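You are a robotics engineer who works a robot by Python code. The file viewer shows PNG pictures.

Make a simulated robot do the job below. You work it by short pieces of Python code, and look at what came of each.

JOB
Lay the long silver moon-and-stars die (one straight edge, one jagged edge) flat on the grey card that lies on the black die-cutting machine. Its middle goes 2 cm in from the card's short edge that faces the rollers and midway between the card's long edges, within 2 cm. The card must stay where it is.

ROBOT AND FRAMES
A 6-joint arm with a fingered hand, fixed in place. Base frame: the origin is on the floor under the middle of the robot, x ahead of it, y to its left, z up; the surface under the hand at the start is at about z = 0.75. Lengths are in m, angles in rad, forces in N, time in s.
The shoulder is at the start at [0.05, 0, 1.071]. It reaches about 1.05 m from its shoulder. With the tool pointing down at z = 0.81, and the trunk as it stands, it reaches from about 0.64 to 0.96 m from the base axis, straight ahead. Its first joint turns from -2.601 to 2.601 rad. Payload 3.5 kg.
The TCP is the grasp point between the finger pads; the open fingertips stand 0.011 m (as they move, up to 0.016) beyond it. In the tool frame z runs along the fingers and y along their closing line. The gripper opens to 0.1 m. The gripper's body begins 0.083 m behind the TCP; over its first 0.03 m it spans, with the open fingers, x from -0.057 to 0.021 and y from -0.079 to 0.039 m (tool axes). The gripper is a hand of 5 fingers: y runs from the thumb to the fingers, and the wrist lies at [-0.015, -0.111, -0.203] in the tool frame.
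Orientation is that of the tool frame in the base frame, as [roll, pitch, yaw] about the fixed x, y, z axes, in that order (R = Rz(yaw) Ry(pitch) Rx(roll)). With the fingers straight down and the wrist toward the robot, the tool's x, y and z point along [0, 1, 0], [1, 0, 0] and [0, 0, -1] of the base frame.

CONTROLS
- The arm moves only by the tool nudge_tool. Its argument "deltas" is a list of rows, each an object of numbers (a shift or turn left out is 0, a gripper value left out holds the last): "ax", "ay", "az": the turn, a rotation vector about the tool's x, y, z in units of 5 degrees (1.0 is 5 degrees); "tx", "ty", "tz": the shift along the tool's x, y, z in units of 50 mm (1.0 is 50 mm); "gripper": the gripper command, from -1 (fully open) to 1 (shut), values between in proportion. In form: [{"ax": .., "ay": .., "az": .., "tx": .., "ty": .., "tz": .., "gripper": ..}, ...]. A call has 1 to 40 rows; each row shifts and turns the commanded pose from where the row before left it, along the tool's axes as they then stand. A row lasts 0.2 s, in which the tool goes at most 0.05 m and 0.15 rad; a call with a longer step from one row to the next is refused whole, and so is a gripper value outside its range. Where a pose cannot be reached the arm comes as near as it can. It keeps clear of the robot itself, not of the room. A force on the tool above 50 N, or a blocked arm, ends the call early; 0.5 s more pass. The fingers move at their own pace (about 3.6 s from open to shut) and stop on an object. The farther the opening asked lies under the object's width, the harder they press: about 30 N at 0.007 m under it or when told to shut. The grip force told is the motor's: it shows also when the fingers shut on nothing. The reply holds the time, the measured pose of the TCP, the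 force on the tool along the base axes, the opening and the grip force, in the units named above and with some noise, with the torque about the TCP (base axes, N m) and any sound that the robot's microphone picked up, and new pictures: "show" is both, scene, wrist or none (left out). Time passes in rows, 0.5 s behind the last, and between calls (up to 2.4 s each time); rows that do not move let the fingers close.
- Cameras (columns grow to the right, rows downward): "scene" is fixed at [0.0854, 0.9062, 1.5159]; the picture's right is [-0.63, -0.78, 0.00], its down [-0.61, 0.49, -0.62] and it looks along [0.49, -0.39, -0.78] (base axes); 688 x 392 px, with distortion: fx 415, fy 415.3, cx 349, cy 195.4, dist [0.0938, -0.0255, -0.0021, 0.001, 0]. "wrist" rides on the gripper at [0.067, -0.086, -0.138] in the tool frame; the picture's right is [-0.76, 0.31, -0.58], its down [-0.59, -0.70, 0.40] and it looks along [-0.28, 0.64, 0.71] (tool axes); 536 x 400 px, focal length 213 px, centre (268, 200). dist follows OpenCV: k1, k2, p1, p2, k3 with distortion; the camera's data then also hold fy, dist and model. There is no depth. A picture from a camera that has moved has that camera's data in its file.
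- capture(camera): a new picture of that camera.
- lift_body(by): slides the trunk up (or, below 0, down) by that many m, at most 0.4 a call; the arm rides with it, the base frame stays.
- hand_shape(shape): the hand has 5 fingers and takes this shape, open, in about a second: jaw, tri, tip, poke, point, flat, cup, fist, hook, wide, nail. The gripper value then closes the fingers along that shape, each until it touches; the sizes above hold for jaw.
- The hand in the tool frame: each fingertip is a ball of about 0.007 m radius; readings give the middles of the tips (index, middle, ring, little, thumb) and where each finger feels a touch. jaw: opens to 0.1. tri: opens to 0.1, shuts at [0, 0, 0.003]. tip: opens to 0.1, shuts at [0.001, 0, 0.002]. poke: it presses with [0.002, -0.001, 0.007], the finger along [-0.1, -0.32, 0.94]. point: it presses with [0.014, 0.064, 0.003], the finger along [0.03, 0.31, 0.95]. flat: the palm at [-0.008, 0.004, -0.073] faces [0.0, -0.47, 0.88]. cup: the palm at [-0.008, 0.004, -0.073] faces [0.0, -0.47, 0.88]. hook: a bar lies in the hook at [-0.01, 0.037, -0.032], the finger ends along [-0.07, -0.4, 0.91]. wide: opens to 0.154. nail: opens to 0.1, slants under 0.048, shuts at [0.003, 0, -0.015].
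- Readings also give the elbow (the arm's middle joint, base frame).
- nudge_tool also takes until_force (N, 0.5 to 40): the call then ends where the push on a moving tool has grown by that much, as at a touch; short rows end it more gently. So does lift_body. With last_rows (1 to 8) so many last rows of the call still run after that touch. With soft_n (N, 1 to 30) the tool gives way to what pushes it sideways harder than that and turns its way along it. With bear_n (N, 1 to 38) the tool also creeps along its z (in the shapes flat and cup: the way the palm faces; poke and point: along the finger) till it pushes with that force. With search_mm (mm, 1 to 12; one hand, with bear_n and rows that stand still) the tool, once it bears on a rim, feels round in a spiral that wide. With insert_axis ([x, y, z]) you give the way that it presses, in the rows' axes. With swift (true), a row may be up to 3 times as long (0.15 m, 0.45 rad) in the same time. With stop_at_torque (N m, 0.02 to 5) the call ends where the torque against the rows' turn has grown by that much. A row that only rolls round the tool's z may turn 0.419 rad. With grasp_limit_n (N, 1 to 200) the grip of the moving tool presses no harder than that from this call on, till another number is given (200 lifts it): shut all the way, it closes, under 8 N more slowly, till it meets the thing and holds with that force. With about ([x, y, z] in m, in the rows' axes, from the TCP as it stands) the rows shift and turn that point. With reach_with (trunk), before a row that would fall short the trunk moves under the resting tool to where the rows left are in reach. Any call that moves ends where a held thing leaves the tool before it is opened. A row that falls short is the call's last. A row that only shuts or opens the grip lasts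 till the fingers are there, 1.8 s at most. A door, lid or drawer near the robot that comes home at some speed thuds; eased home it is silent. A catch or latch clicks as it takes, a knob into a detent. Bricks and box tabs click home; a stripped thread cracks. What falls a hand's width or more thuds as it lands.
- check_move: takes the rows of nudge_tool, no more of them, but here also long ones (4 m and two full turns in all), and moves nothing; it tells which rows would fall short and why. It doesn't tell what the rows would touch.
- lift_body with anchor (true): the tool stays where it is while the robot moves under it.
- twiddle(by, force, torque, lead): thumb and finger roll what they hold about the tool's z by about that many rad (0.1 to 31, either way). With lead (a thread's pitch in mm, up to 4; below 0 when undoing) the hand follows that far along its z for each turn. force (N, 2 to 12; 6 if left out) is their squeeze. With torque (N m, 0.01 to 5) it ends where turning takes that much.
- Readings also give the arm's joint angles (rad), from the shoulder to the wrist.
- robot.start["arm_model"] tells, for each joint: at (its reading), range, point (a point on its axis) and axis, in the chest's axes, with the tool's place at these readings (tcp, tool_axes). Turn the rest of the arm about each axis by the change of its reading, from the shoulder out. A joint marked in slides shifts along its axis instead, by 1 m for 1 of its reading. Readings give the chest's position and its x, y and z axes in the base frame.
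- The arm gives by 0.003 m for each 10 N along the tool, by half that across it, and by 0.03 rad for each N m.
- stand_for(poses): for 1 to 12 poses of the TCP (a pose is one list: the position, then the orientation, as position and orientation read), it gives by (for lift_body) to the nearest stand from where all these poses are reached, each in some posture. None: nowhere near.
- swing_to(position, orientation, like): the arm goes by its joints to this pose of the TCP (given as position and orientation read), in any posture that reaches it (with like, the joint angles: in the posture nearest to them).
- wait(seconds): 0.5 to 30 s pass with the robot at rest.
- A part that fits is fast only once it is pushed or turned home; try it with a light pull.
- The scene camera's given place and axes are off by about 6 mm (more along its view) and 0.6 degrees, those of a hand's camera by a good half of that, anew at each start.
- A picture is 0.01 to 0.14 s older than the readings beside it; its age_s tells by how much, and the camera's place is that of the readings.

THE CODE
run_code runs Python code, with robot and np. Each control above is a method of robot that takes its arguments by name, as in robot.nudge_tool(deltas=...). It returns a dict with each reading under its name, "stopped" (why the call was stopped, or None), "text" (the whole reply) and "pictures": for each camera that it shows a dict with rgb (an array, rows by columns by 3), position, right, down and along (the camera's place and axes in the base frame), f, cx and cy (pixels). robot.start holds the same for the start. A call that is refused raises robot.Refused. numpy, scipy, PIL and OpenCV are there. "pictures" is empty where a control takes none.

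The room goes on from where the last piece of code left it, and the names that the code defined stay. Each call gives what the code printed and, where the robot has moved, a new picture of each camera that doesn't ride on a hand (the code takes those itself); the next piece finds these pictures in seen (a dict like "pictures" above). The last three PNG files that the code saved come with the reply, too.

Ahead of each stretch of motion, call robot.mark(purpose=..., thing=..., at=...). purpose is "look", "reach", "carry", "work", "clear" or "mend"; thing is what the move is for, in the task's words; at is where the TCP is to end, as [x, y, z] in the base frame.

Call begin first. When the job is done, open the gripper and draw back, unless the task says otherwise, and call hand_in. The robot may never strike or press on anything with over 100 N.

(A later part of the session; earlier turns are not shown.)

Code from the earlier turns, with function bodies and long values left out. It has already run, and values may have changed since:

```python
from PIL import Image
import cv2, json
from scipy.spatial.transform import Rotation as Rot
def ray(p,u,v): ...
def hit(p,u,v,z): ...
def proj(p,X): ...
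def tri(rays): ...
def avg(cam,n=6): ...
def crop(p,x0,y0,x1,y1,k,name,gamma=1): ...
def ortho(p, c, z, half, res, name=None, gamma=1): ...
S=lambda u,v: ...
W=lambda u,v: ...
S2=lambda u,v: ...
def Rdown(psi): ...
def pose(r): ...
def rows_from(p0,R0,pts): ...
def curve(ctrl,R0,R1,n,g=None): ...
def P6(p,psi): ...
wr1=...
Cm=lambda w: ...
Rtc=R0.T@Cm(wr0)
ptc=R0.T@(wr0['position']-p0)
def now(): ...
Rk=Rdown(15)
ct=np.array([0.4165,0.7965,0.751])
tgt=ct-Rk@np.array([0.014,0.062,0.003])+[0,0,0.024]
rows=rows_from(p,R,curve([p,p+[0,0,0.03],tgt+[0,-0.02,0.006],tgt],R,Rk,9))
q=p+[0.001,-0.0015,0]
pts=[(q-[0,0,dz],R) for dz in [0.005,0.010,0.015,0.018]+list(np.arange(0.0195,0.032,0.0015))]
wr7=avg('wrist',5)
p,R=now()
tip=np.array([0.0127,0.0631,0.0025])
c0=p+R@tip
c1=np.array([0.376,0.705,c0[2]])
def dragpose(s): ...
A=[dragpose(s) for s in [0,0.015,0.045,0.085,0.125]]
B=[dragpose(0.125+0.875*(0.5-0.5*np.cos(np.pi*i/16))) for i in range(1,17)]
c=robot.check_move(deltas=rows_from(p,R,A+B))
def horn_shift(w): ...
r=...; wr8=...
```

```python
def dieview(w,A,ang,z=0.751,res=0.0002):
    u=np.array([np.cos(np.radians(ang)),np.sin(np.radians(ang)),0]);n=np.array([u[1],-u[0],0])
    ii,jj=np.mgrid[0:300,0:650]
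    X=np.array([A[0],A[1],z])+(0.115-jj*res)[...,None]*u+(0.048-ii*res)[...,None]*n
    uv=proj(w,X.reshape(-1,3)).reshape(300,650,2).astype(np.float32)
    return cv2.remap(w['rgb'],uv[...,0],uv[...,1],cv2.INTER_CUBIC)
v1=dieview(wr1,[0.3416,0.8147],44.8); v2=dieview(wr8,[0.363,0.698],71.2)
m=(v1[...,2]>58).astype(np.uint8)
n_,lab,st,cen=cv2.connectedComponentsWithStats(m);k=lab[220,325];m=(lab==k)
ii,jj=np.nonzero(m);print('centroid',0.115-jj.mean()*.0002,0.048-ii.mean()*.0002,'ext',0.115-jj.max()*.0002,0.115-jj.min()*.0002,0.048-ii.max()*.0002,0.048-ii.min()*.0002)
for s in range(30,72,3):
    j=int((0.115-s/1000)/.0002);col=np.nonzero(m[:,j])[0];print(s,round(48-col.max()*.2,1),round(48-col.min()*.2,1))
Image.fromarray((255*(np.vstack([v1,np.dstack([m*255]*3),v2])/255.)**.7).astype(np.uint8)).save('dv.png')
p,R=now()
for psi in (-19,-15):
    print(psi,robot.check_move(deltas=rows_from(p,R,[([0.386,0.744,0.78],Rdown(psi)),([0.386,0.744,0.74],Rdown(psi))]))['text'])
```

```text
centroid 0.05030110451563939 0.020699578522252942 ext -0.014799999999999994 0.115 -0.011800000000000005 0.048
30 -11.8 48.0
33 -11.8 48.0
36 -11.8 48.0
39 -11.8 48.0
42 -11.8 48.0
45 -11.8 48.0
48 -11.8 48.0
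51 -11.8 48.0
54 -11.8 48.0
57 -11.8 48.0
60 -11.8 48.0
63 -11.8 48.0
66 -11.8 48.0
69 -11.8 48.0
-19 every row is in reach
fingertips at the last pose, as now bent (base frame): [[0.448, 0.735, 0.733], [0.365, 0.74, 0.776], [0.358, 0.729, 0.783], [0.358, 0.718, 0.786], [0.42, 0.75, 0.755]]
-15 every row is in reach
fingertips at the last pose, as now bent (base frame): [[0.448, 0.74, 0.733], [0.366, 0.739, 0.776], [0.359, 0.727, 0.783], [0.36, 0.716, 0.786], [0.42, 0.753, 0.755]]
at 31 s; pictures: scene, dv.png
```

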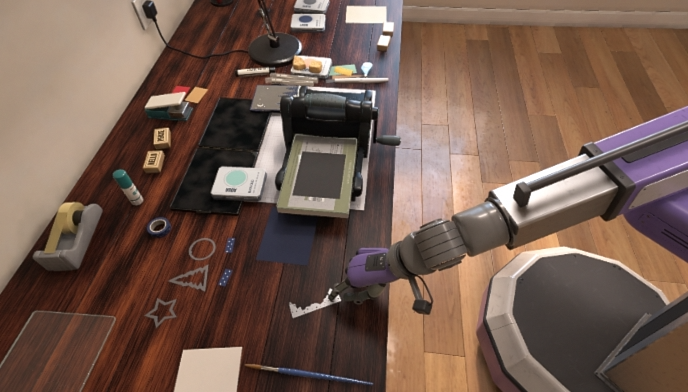

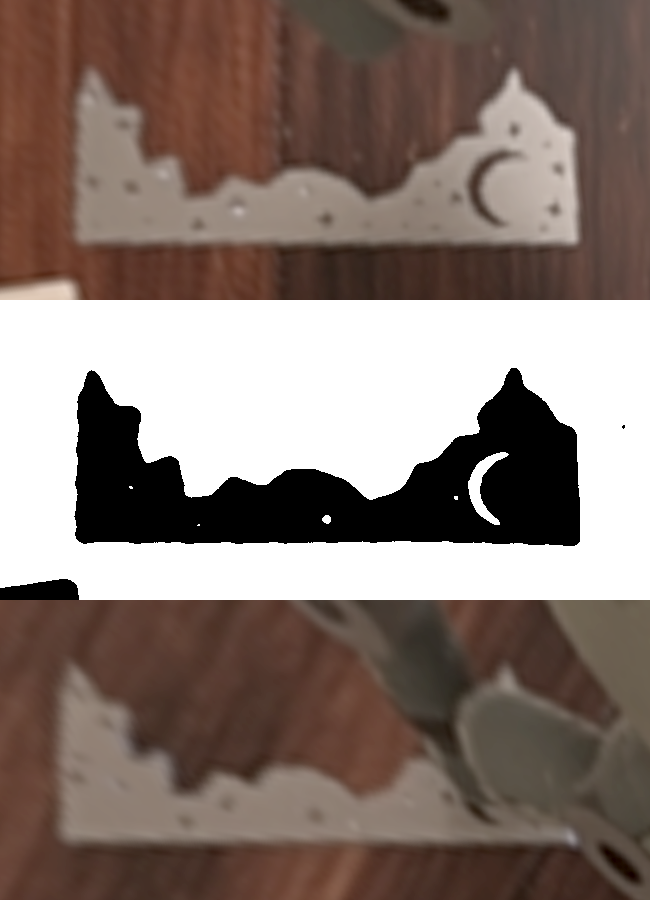

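```python
m=(v1[...,2]>58).astype(np.uint8)
n_,lab,st,cen=cv2.connectedComponentsWithStats(m);diemask=(lab==lab[230,300])
ii,jj=np.nonzero(diemask);print('centroid',0.115-jj.mean()*.0002,0.048-ii.mean()*.0002)
p,R=now()
Rc=Rdown(41.2); pc=p+[0,0,-0.004]   # commanded pose lies a little under the loaded one
mid=pc+[0.004,0.008,0.038]
A=curve([pc,pc+[0,0,0.025],mid],Rc,Rc,5)
robot.mark(purpose='reach',thing='moon-and-stars die',at=[0.385,0.742,0.75])
r=robot.nudge_tool(deltas=rows_from(pc,Rc,A));print(r['position'],r['stopped'])
r=robot.hand_shape(shape='nail');print(r['text'])
wr9=avg('wrist',4)
p,R=now();print(p)
tgt=np.array([0.385,0.742,0.772])
rows=rows_from(p,R,curve([p,tgt+[-0.005,-0.01,0.015],tgt],R,Rdown(-18.8),14,g=0.4))
c=robot.check_move(deltas=rows);print(c['text'])
ortho(wr9,[0.39,0.75],0.751,0.08,0.0002,'die_w0.png',0.7)
if 'every row' in c['text']:
    r=robot.nudge_tool(deltas=rows);print(r['text'])
    wr10=avg('wrist',5); r10=r
    crop(wr10,180,150,340,310,6,'wrist.png',0.7)
    ortho(wr10,[0.39,0.75],0.751,0.08,0.0002,'die_w.png',0.7);print(now())
```

```text
centroid 0.047852049980476374 0.010584706494858778
[0.3417, 0.6627, 0.7839] None
t: 33.7
position: [0.3418, 0.6625, 0.784]
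orientation: [-3.138, -0.001, 2.287]
ft_force: [-0.4, 0.3, -0.2]
wrist_torque: [-0.02, -0.04, -0.01]
gripper_width: 0.0838
finger_force: 0.2
shape: nail
fingertips: [[0.0013, 0.055, -0.0011], [-0.0087, -0.0132, -0.0327], [-0.0241, -0.0184, -0.0421], [-0.0341, -0.0164, -0.0506], [0.0015, -0.0547, 0.0047]]
joint angles: [-1.208, 1.438, 0.0, 0.143, -0.37, -0.888, 0.648]
elbow: [0.2332, 0.4866, 1.0001]
trunk travel left (down, up): [-0.566, 0.144]
chest position: [0.0011, 0.0027, 1.0701]
chest axes: [[1.0, 0.0, 0.0], [0.0, 1.0, -0.0021], [0.0, 0.0021, 1.0]]
[0.34275448 0.66275605 0.78442114]
every row is in reach
fingertips at the last pose, as now bent (base frame): [[0.438, 0.726, 0.771], [0.371, 0.739, 0.803], [0.362, 0.726, 0.812], [0.36, 0.717, 0.82], [0.331, 0.762, 0.768]]
t: 39.4
position: [0.386, 0.7429, 0.7715]
orientation: [3.139, 0.006, 1.244]
ft_force: [-0.1, -0.3, 0.3]
wrist_torque: [0.03, -0.01, -0.03]
gripper_width: 0.0304
finger_force: 0.1
shape: nail
fingertips: [[0.0021, 0.022, -0.0136], [-0.0087, -0.0102, -0.0318], [-0.0243, -0.0156, -0.0415], [-0.0336, -0.0156, -0.0478], [0.0018, -0.0229, -0.0155]]
joint angles: [-1.283, 1.452, 0.0, 0.321, -0.648, -1.501, 1.672]
elbow: [0.2478, 0.667, 0.9859]
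joints allow a turn about the tool's z of: [0.0, -2.793]
trunk travel left (down, up): [-0.566, 0.144]
chest position: [0.0011, 0.0031, 1.0701]
chest axes: [[1.0, 0.0, 0.0], [0.0, 1.0, -0.0025], [0.0, 0.0025, 1.0]]
(array([0.38450874, 0.74274872, 0.77078684]), array([[ 3.19402385e-01,  9.47618868e-01,  7.72916434e-04],
       [ 9.47605686e-01, -3.19393376e-01, -5.59784399e-03],
       [-5.05775819e-03,  2.52038473e-03, -9.99984033e-01]]))
at 39 s; pictures: scene, die_w0.png, wrist.png, die_w.png
```

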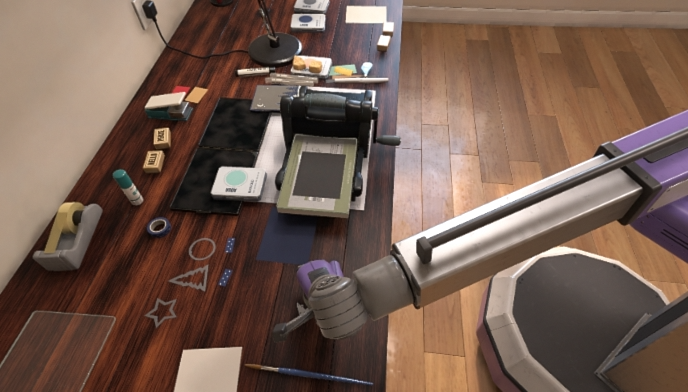

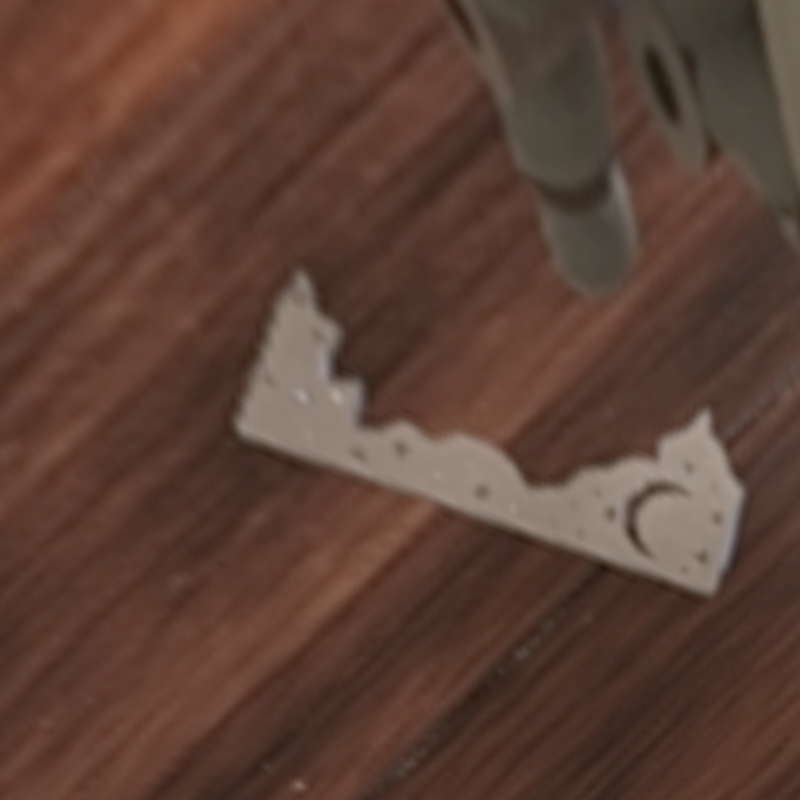

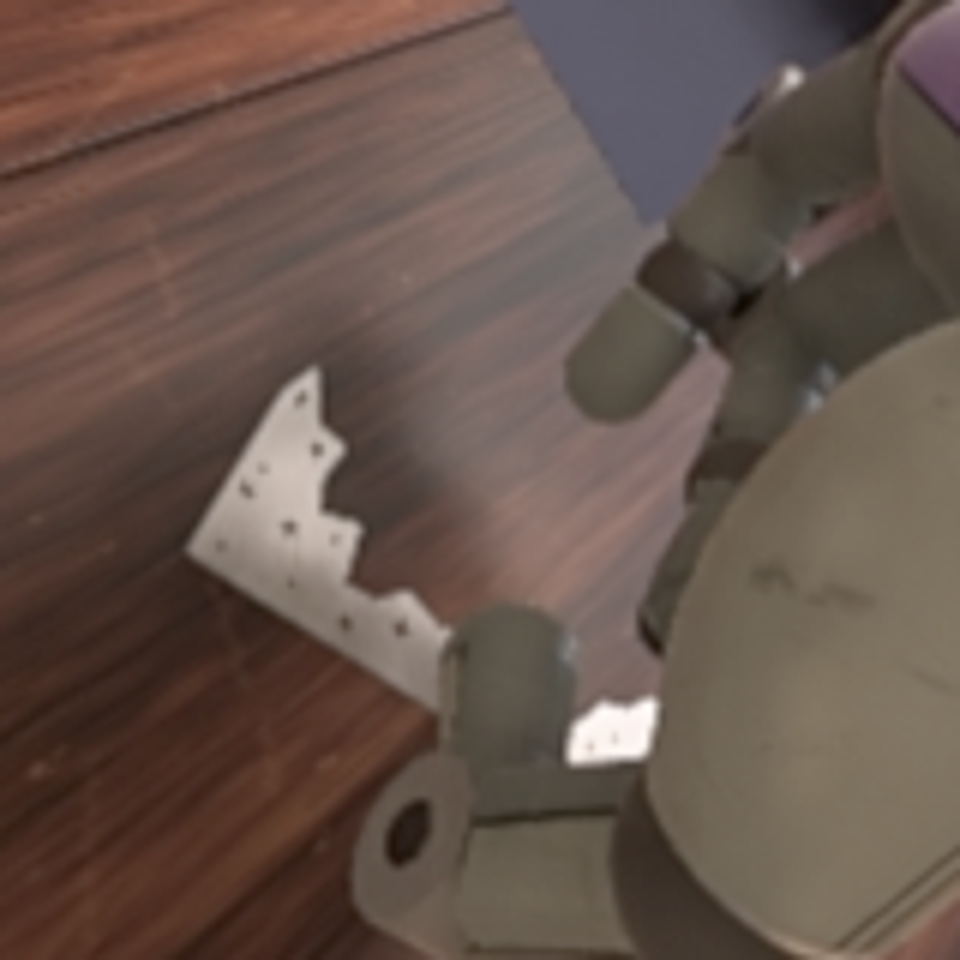

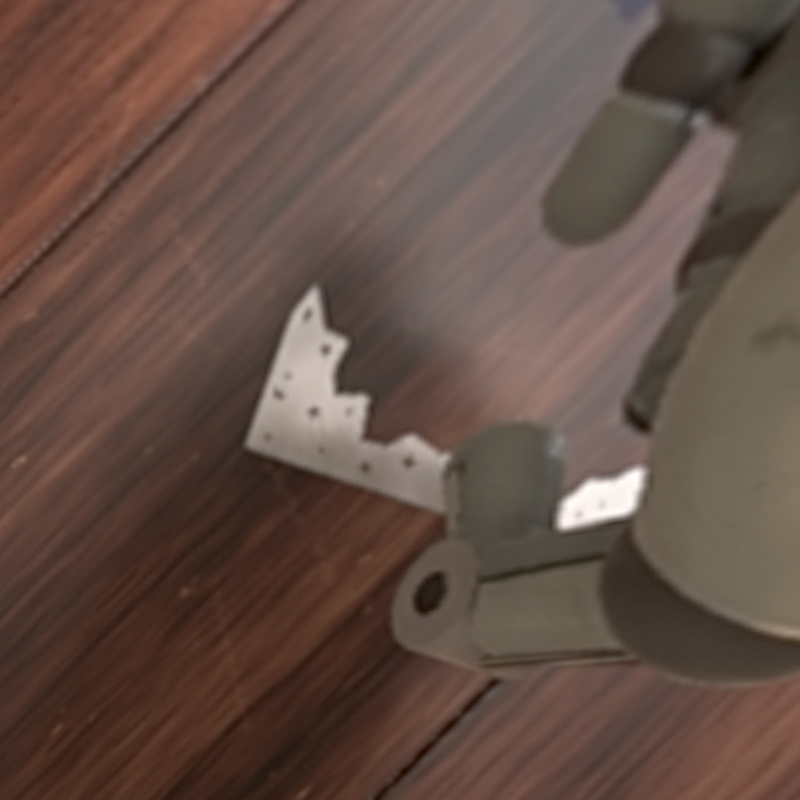

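```python
p,R=now()
for t,seenpx in zip([r10['fingertips'][0],r10['fingertips'][4]],[(282.1,212.1),(265.4,258.8)]):
    X=p+R@np.array(t);o,d=ray(wr10,*seenpx)
    print(proj(wr10,X),seenpx,'err',(o+d*((X-o)@d)-X).round(4))
ps=np.array([now()[0] for _ in range(10)]);print(ps.mean(0),ps.std(0))
O=lambda c,j,i:np.array([c[0]+0.08-i*.0002,c[1]+0.08-j*.0002,0.751])
print(O([.39,.75],235,432),O([.39,.75],715,597),O([.39,.75],246,446))
print(wr10['position'],np.mean([robot.capture(camera='wrist')['pictures']['wrist']['position'] for _ in range(10)],0))
```

```text
[[281.41015119 214.36526509]] (282.1, 212.1) err [0.0017 0.0001 0.001 ]
[[265.9379458  262.69306108]] (265.4, 258.8) err [0.0025 0.0008 0.0003]
[0.38450874 0.74274872 0.77078684] [5.55111512e-17 0.00000000e+00 1.11022302e-16]
[0.3836 0.783  0.751 ] [0.3506 0.687  0.751 ] [0.3808 0.7808 0.751 ]
[0.3247 0.8346 0.9078] [0.3247 0.8346 0.9078]
at 39 s; pictures: none, as the robot has not moved
```

```python
p,R=now(); Rg=Rdown(-19)
g=np.array([0.3698,0.7308,0.753])
A=curve([p,g+[0,0,0.012],g],R,Rg,5)
robot.mark(purpose='reach',thing='moon-and-stars die',at=[0.3698,0.7308,0.745])
B=[(g-[0,0,0.0015*i],Rg) for i in range(1,11)]
r=robot.nudge_tool(deltas=rows_from(p,R,A+B),until_force=3);print(r['text'])
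wr11=avg('wrist',5); r11=r
crop(wr11,180,150,340,310,6,'wrist.png',0.7)
ortho(wr11,[0.39,0.75],0.751,0.08,0.0002,'die_w.png',0.7);print(now())
```

```text
t: 42.9
position: [0.3715, 0.7322, 0.744]
orientation: [-3.137, 0.001, 1.237]
ft_force: [0.9, -0.6, 0.2]
wrist_torque: [-0.02, 0.03, -0.04]
gripper_width: 0.0302
finger_force: 0.0
shape: nail
fingertips: [[0.0021, 0.022, -0.0136], [-0.0087, -0.0102, -0.0318], [-0.0243, -0.0156, -0.0415], [-0.0336, -0.0156, -0.0478], [0.0018, -0.0229, -0.0155]]
touch: [[0.0056, 0.0217, -0.0061], -, -, -, -]
joint angles: [-1.297, 1.417, 0.0, 0.309, -0.641, -1.484, 1.709]
elbow: [0.2376, 0.6559, 0.9681]
joints allow a turn about the tool's z of: [0.175, -2.793]
trunk travel left (down, up): [-0.566, 0.144]
chest position: [0.001, 0.0029, 1.07]
chest axes: [[1.0, 0.0, 0.0001], [0.0, 1.0, -0.0024], [-0.0001, 0.0024, 1.0]]
stopped in row 13: the force on the tool changed by as much as was asked; the commanded pose now lies on the row's line, as far along as the tool got
(array([0.36937821, 0.73045513, 0.74530028]), array([[ 0.32592992,  0.94538049, -0.00504116],
       [ 0.94538791, -0.32594224, -0.00183036],
       [-0.00337351, -0.00416929, -0.99998562]]))
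at 43 s; pictures: scene, wrist.png, die_w.png
```

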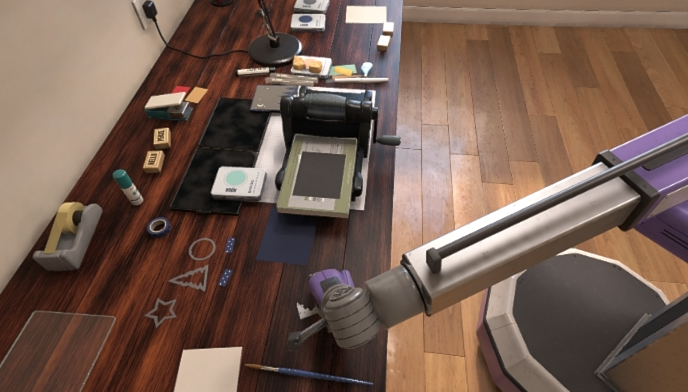

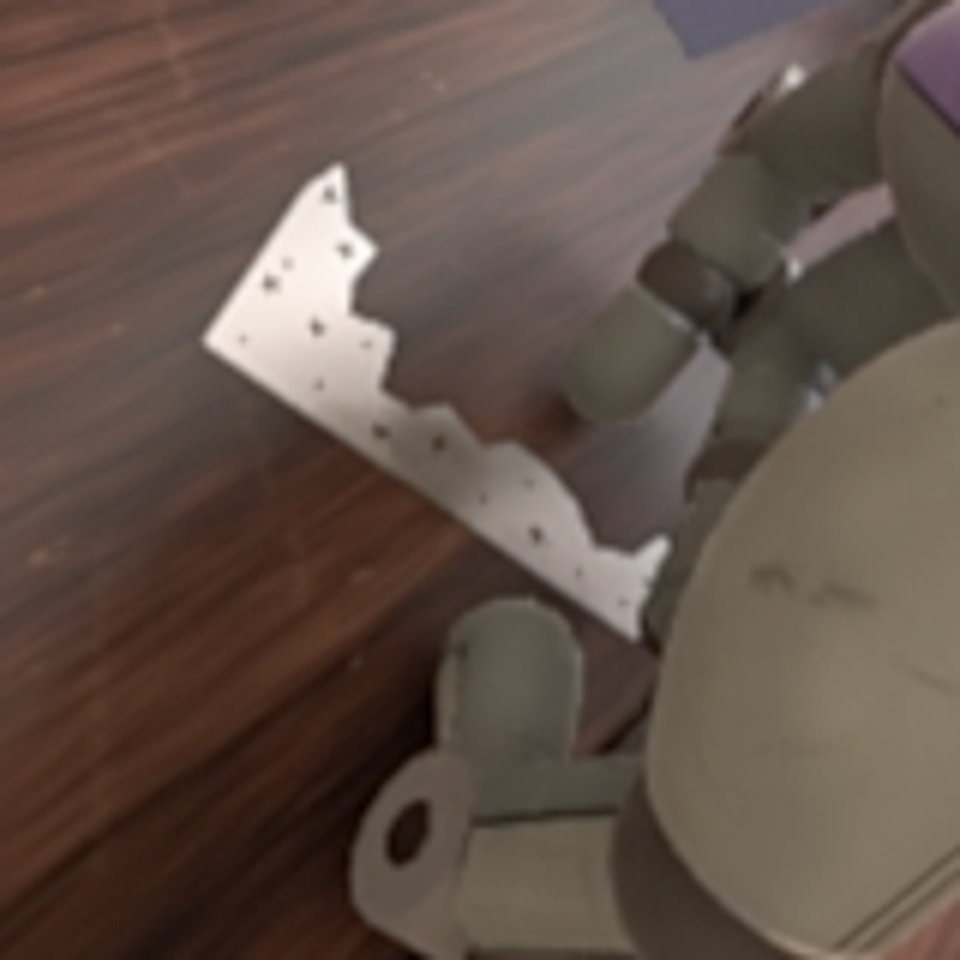

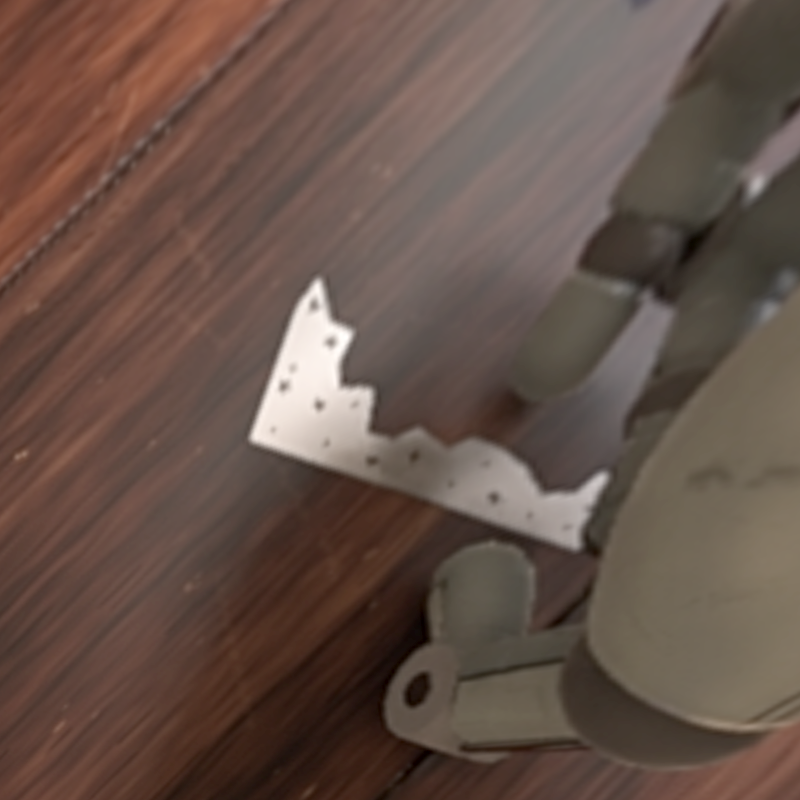

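```python
robot.mark(purpose='reach',thing='moon-and-stars die',at=[0.3698,0.7308,0.743])
r=robot.nudge_tool(deltas=[{}]*4,bear_n=3);print(r['text']);print(r.get('touch'))
t=r.get('touch')
if t and isinstance(t[4],(list,tuple)) and isinstance(t[0],(list,tuple)):
    r=robot.nudge_tool(deltas=[dict(gripper=1)]+[{}]*3,bear_n=3,grasp_limit_n=5);print(r['text'])
wr12=avg('wrist',5); r12=r
crop(wr12,180,150,340,310,6,'wrist.png',0.7)
```

```text
t: 43.8
position: [0.3718, 0.7321, 0.7441]
orientation: [-3.138, 0.002, 1.239]
ft_force: [0.1, -0.3, 2.0]
mean force: [1.14, 0.17, 2.81]
wrist_torque: [0.01, -0.04, 0.01]
gripper_width: 0.0291
finger_force: 0.1
shape: nail
fingertips: [[0.0021, 0.022, -0.0136], [-0.0087, -0.0102, -0.0318], [-0.0243, -0.0156, -0.0415], [-0.0336, -0.0156, -0.0478], [0.0018, -0.0229, -0.0155]]
touch: [[0.0051, 0.0227, -0.0056], -, -, -, -]
joint angles: [-1.297, 1.417, 0.0, 0.309, -0.642, -1.482, 1.71]
elbow: [0.2376, 0.6559, 0.9681]
joints allow a turn about the tool's z of: [0.175, -2.793]
trunk travel left (down, up): [-0.566, 0.144]
chest position: [0.001, 0.0029, 1.07]
chest axes: [[1.0, 0.0, 0.0001], [0.0, 1.0, -0.0023], [-0.0001, 0.0023, 1.0]]
[[0.0051, 0.0227, -0.0056], None, None, None, None]
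at 44 s; pictures: scene, wrist.png
```

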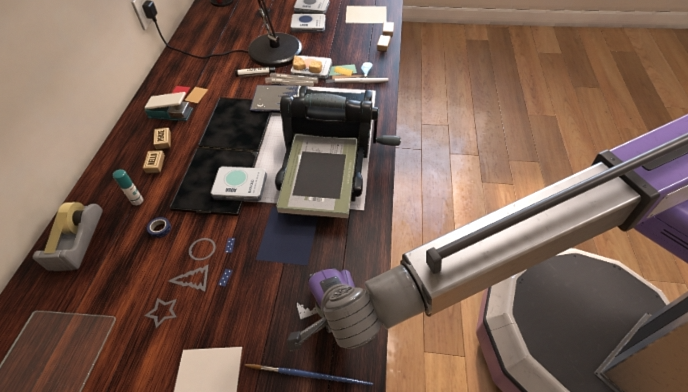

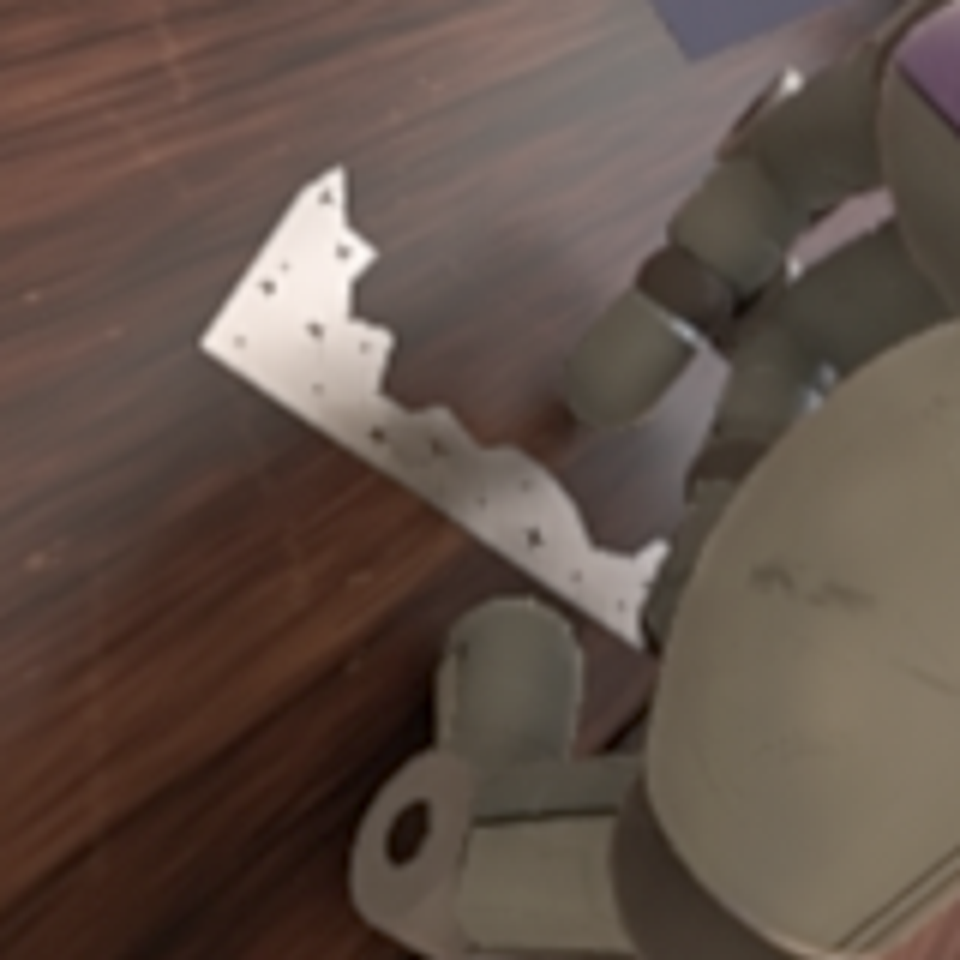

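```python
r=robot.nudge_tool(deltas=[dict(ax=-0.12)]*2+[{}]*2,bear_n=3,about=[0.004,0.022,-0.006]);print(r['text'])
t=r.get('touch')
if t and t[4] is not None and t[0] is not None:
    r=robot.nudge_tool(deltas=[dict(gripper=1)]+[{}]*3,bear_n=3,grasp_limit_n=5);print(r['text'])
wr12=avg('wrist',5); r12=r
crop(wr12,180,150,340,310,6,'wrist.png',0.7)
```

```text
t: 44.8
position: [0.3711, 0.7312, 0.7434]
orientation: [3.125, 0.002, 1.238]
ft_force: [-0.2, -1.7, 4.9]
mean force: [-0.28, 0.66, 2.54]
wrist_torque: [-0.01, -0.1, -0.04]
gripper_width: 0.0298
finger_force: 0.0
shape: nail
fingertips: [[0.0021, 0.022, -0.0136], [-0.0087, -0.0102, -0.0318], [-0.0243, -0.0156, -0.0415], [-0.0336, -0.0156, -0.0478], [0.0018, -0.0229, -0.0155]]
touch: [[0.0049, 0.0229, -0.0064], -, -, -, -]
joint angles: [-1.302, 1.414, 0.0, 0.311, -0.663, -1.484, 1.719]
elbow: [0.231, 0.6569, 0.9633]
joints allow a turn about the tool's z of: [0.175, -2.793]
trunk travel left (down, up): [-0.566, 0.144]
chest position: [0.0009, 0.0027, 1.0701]
chest axes: [[1.0, 0.0, 0.0002], [0.0, 1.0, -0.0021], [-0.0002, 0.0021, 1.0]]
at 45 s; pictures: scene, wrist.png
```

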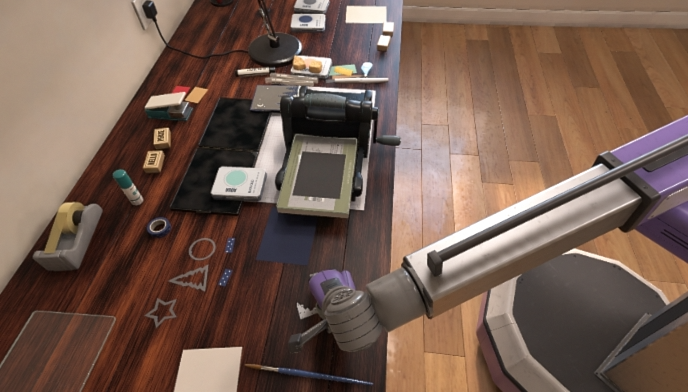

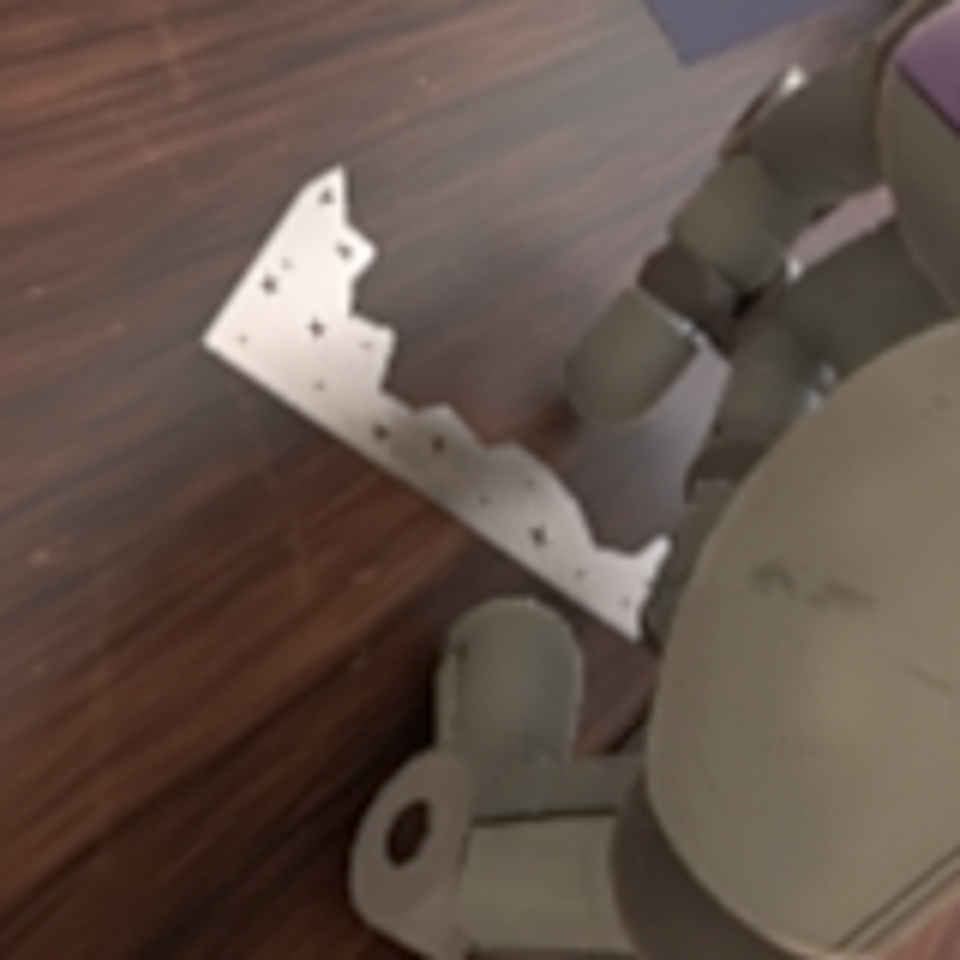

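```python
r=robot.nudge_tool(deltas=[dict(gripper=0.74)]+[{}]*2,bear_n=3,grasp_limit_n=5);print(r['text'])
wr13=avg('wrist',5); r13=r
crop(wr13,180,150,340,310,6,'wrist.png',0.7)
```

```text
t: 46.8
position: [0.3705, 0.7307, 0.7423]
orientation: [3.126, 0.0, 1.238]
ft_force: [0.7, 0.4, 2.7]
mean force: [0.48, 0.37, 1.51]
wrist_torque: [0.02, 0.01, 0.04]
gripper_width: 0.0123
finger_force: 0.2
shape: nail
fingertips: [[0.0023, 0.0132, -0.015], [-0.0092, -0.0122, -0.0313], [-0.0235, -0.0165, -0.0415], [-0.0328, -0.0149, -0.0489], [0.0026, -0.0133, -0.0152]]
touch: [[0.0074, 0.0112, -0.0069], -, -, -, -]
joint angles: [-1.302, 1.412, 0.0, 0.311, -0.663, -1.482, 1.721]
elbow: [0.2303, 0.6568, 0.9615]
joints allow a turn about the tool's z of: [0.175, -2.793]
trunk travel left (down, up): [-0.566, 0.144]
chest position: [0.001, 0.0028, 1.0701]
chest axes: [[1.0, 0.0, 0.0001], [0.0, 1.0, -0.0023], [-0.0001, 0.0023, 1.0]]
at 47 s; pictures: scene, wrist.png
```

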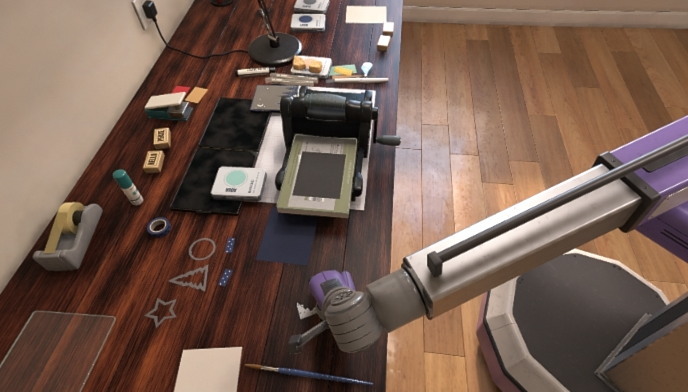

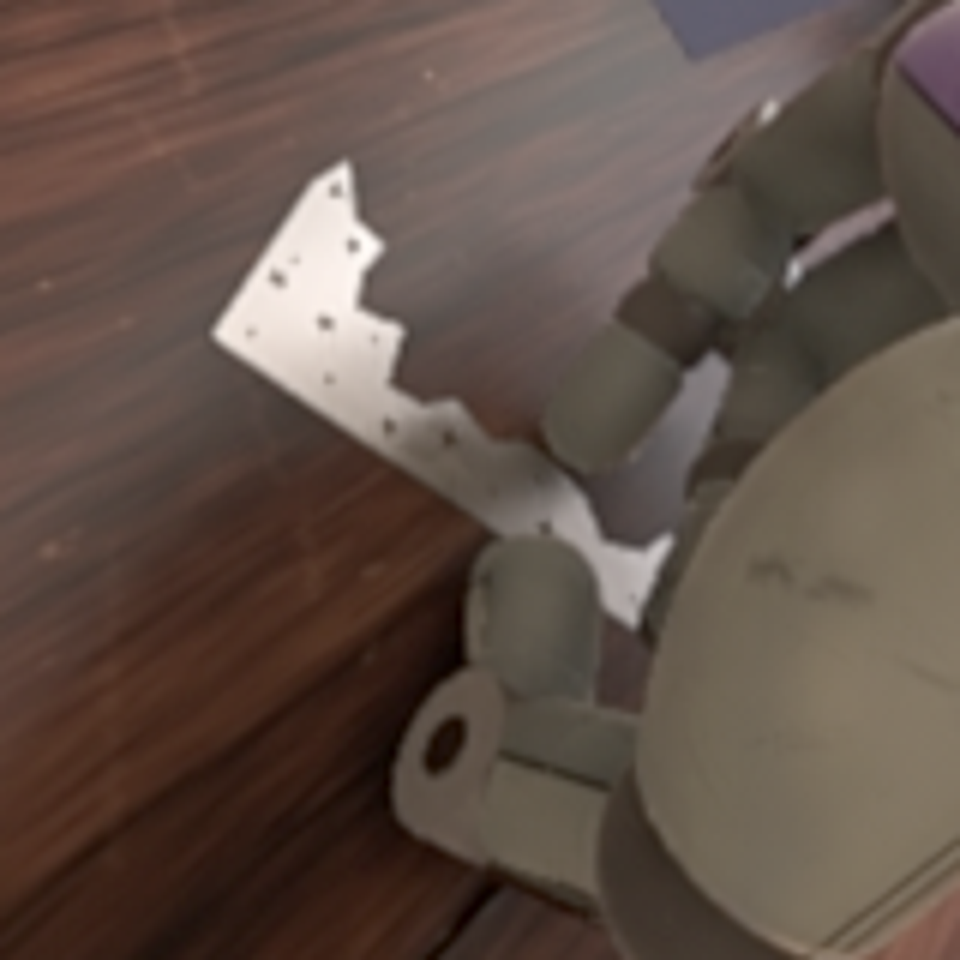

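```python
r=robot.nudge_tool(deltas=[{},dict(gripper=1)]+[{}]*3,bear_n=3,grasp_limit_n=5);print(r['text'])
wr14=avg('wrist',5); r14=r
crop(wr14,180,150,340,310,6,'wrist.png',0.7)
```

```text
t: 48.7
position: [0.3708, 0.7305, 0.742]
orientation: [3.128, 0.0, 1.237]
ft_force: [-0.5, 0.0, 3.0]
mean force: [0.16, -0.07, 3.09]
wrist_torque: [0.03, -0.02, -0.02]
gripper_width: 0.0054
finger_force: 5.0
shape: nail
fingertips: [[0.0035, 0.0097, -0.0159], [-0.0077, -0.0155, -0.0436], [-0.0228, -0.0191, -0.0511], [-0.0317, -0.0166, -0.0595], [0.003, -0.0117, -0.0142]]
touch: [[0.0028, 0.0079, -0.0076], -, -, -, [-0.0013, -0.0055, -0.0083]]
joint angles: [-1.302, 1.412, 0.0, 0.311, -0.661, -1.482, 1.719]
elbow: [0.2303, 0.6568, 0.9615]
joints allow a turn about the tool's z of: [0.175, -2.793]
trunk travel left (down, up): [-0.566, 0.144]
chest position: [0.0009, 0.0028, 1.0701]
chest axes: [[1.0, 0.0, 0.0002], [0.0, 1.0, -0.0022], [-0.0002, 0.0022, 1.0]]
at 49 s; pictures: scene, wrist.png
```

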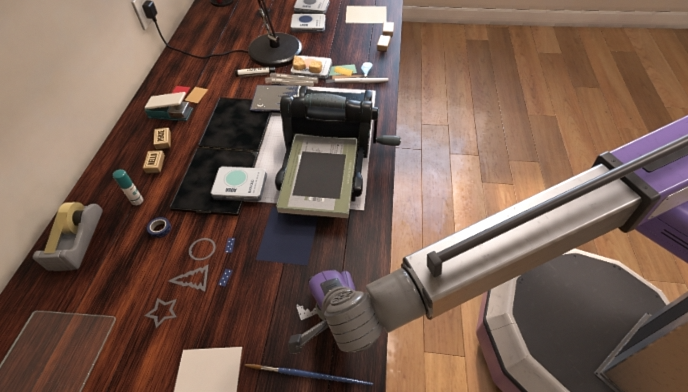

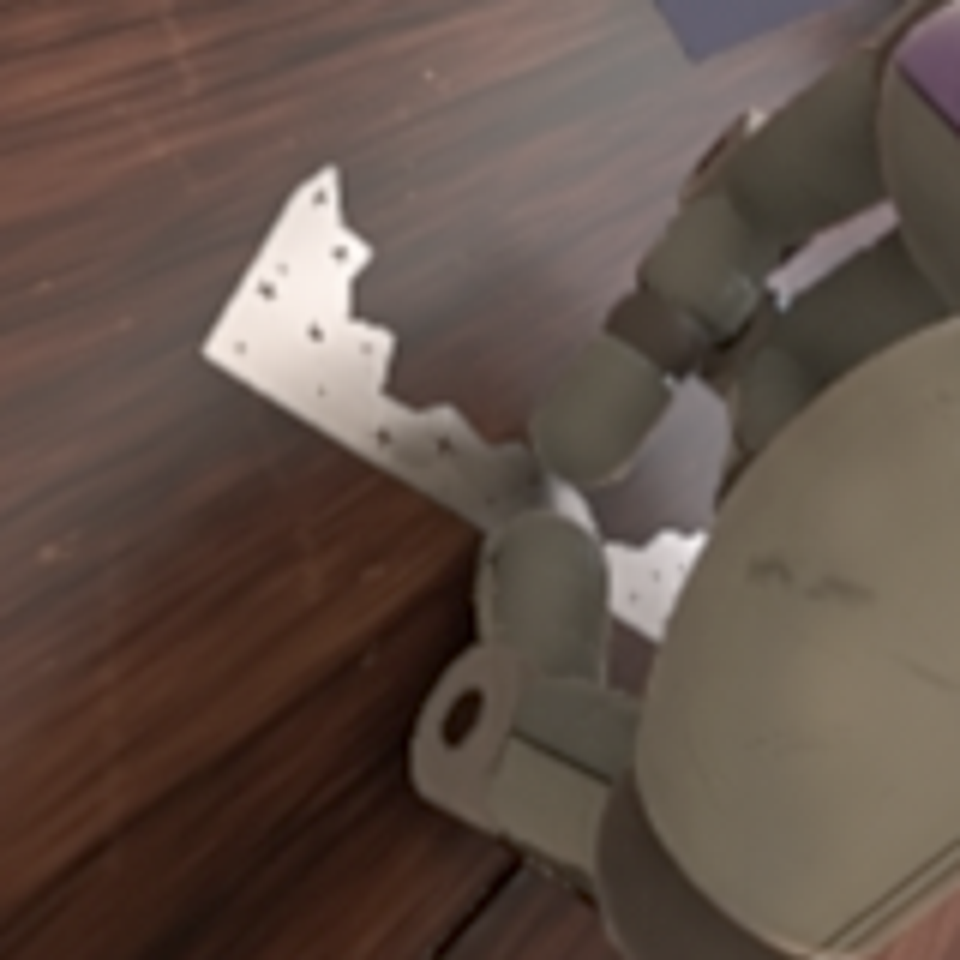

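```python
robot.mark(purpose='carry',thing='moon-and-stars die',at=[0.371,0.731,0.775])
r=robot.nudge_tool(deltas=[dict(tz=-0.06),dict(tz=-0.12)]+[dict(tz=-0.16)]*3);print(r['text'])
wr15=avg('wrist',5); r15=r
crop(wr15,180,150,340,310,6,'wrist.png',0.7)
Image.fromarray(wr15['rgb']).resize((1072,800),Image.LANCZOS).save('wristfull.png')
```

```text
t: 49.6
position: [0.3701, 0.7312, 0.7547]
orientation: [3.126, -0.001, 1.241]
ft_force: [0.0, -0.2, -0.4]
wrist_torque: [0.02, 0.02, 0.01]
gripper_width: 0.0
finger_force: 0.1
shape: nail
fingertips: [[0.0055, 0.0055, -0.0157], [-0.0082, -0.0127, -0.0343], [-0.0245, -0.0176, -0.0421], [-0.0325, -0.0158, -0.0499], [0.0028, -0.0082, -0.015]]
joint angles: [-1.302, 1.426, 0.0, 0.307, -0.661, -1.494, 1.71]
elbow: [0.2299, 0.6564, 0.9748]
joints allow a turn about the tool's z of: [0.175, -2.967]
trunk travel left (down, up): [-0.566, 0.144]
chest position: [0.001, 0.003, 1.07]
chest axes: [[1.0, 0.0, 0.0001], [0.0, 1.0, -0.0024], [-0.0001, 0.0024, 1.0]]
stopped in row 3: the held thing left the tool; the commanded pose is now the measured one
at 50 s; pictures: scene, wrist.png, wristfull.png
```

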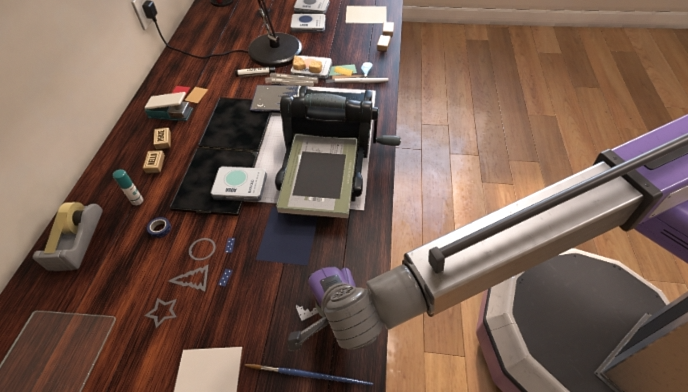

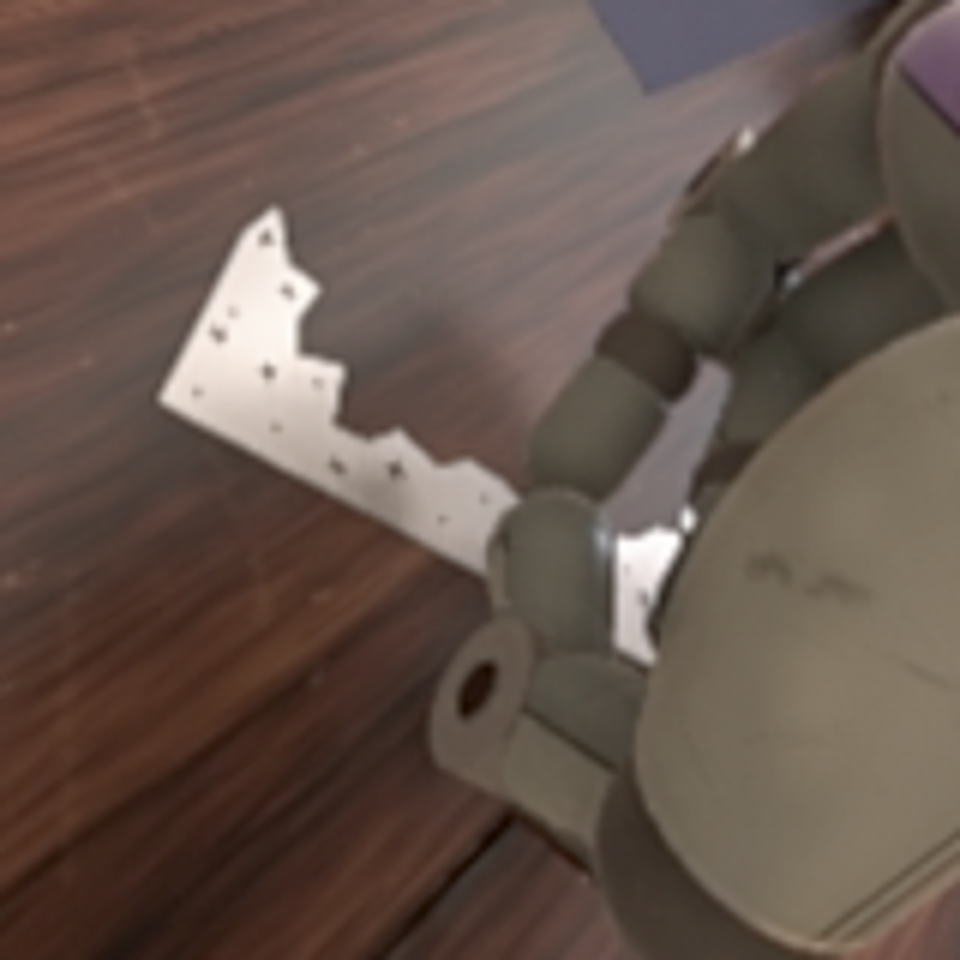

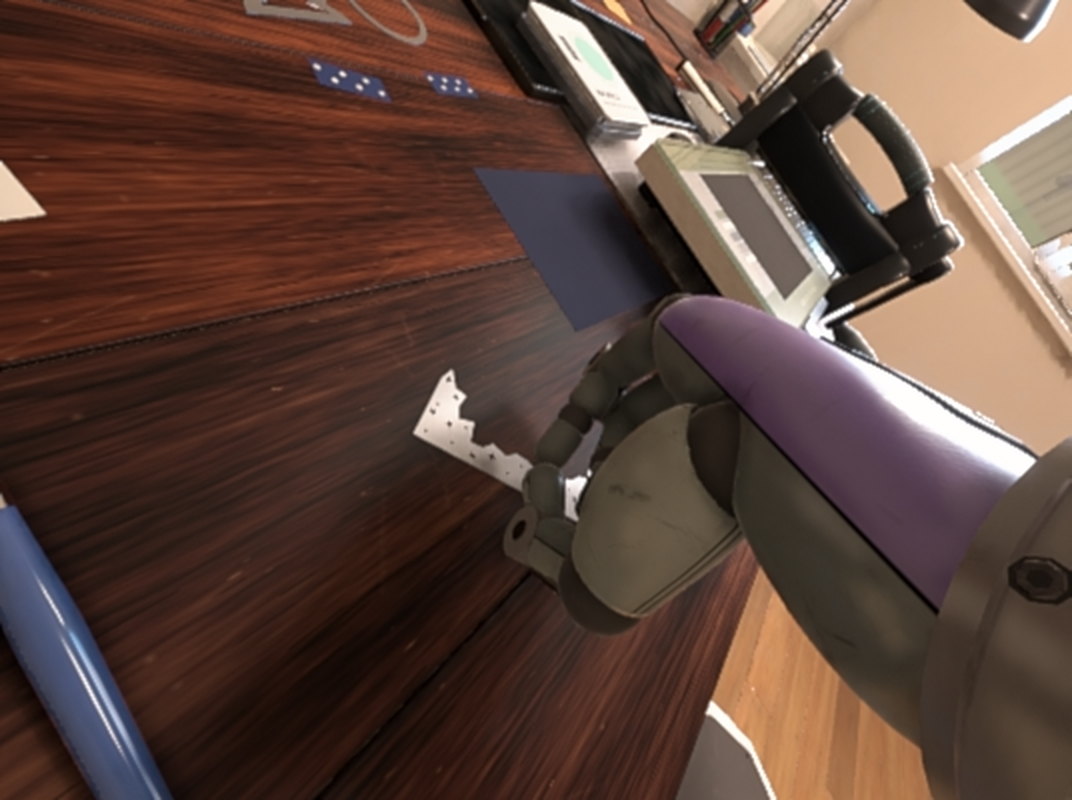

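```python
def tcp_of(w):
    R=Rot.from_matrix(Cm(w)@Rtc.T).as_matrix(); return w['position']-R@ptc,R
def toolview(w,zt,res=0.00015,x0=0.065,y0=0.04,nx=720,ny=440,marks=()):
    p,R=tcp_of(w);ii,jj=np.mgrid[0:ny,0:nx]
    T=np.stack([x0-jj*res,y0-ii*res,np.full(ii.shape,zt)],-1).reshape(-1,3)
    n=R[2]; T[:,2]=zt-(n[0]*T[:,0]+n[1]*T[:,1])/n[2]
    uv=proj(w,p+T@R.T).reshape(ny,nx,2).astype(np.float32)
    im=cv2.remap(w['rgb'],uv[...,0],uv[...,1],cv2.INTER_CUBIC);im=(255*(im/255.)**.7).astype(np.uint8)
    for x in np.arange(-0.04,0.061,0.01):
        for y in np.arange(-0.02,0.04,0.01): cv2.circle(im,(int((x0-x)/res),int((y0-y)/res)),3 if abs(x)+abs(y)<1e-6 else 1,(0,255,255),-1)
    for x,y in marks: cv2.circle(im,(int((x0-x)/res),int((y0-y)/res)),3,(255,0,0),-1)
    return im
a=toolview(wr13,-0.0082,marks=[(0.0074,0.0112)]);b=toolview(wr14,-0.0085,marks=[(0.0028,0.0079),(-0.0013,-0.0055)]);c=toolview(wr15,0.0042)
Image.fromarray(np.vstack([a,b,c])).save('tv.png')
print([tcp_of(w)[0] for w in (wr13,wr14,wr15)])
crop(wr15,245,200,305,275,14,'tips.png',0.6)
```

```text
[array([0.36954074, 0.73096701, 0.74373351]), array([0.3693772 , 0.73225674, 0.74252494]), array([0.3691636 , 0.73071388, 0.75465728])]
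at 50 s; pictures: tv.png, tips.png
```

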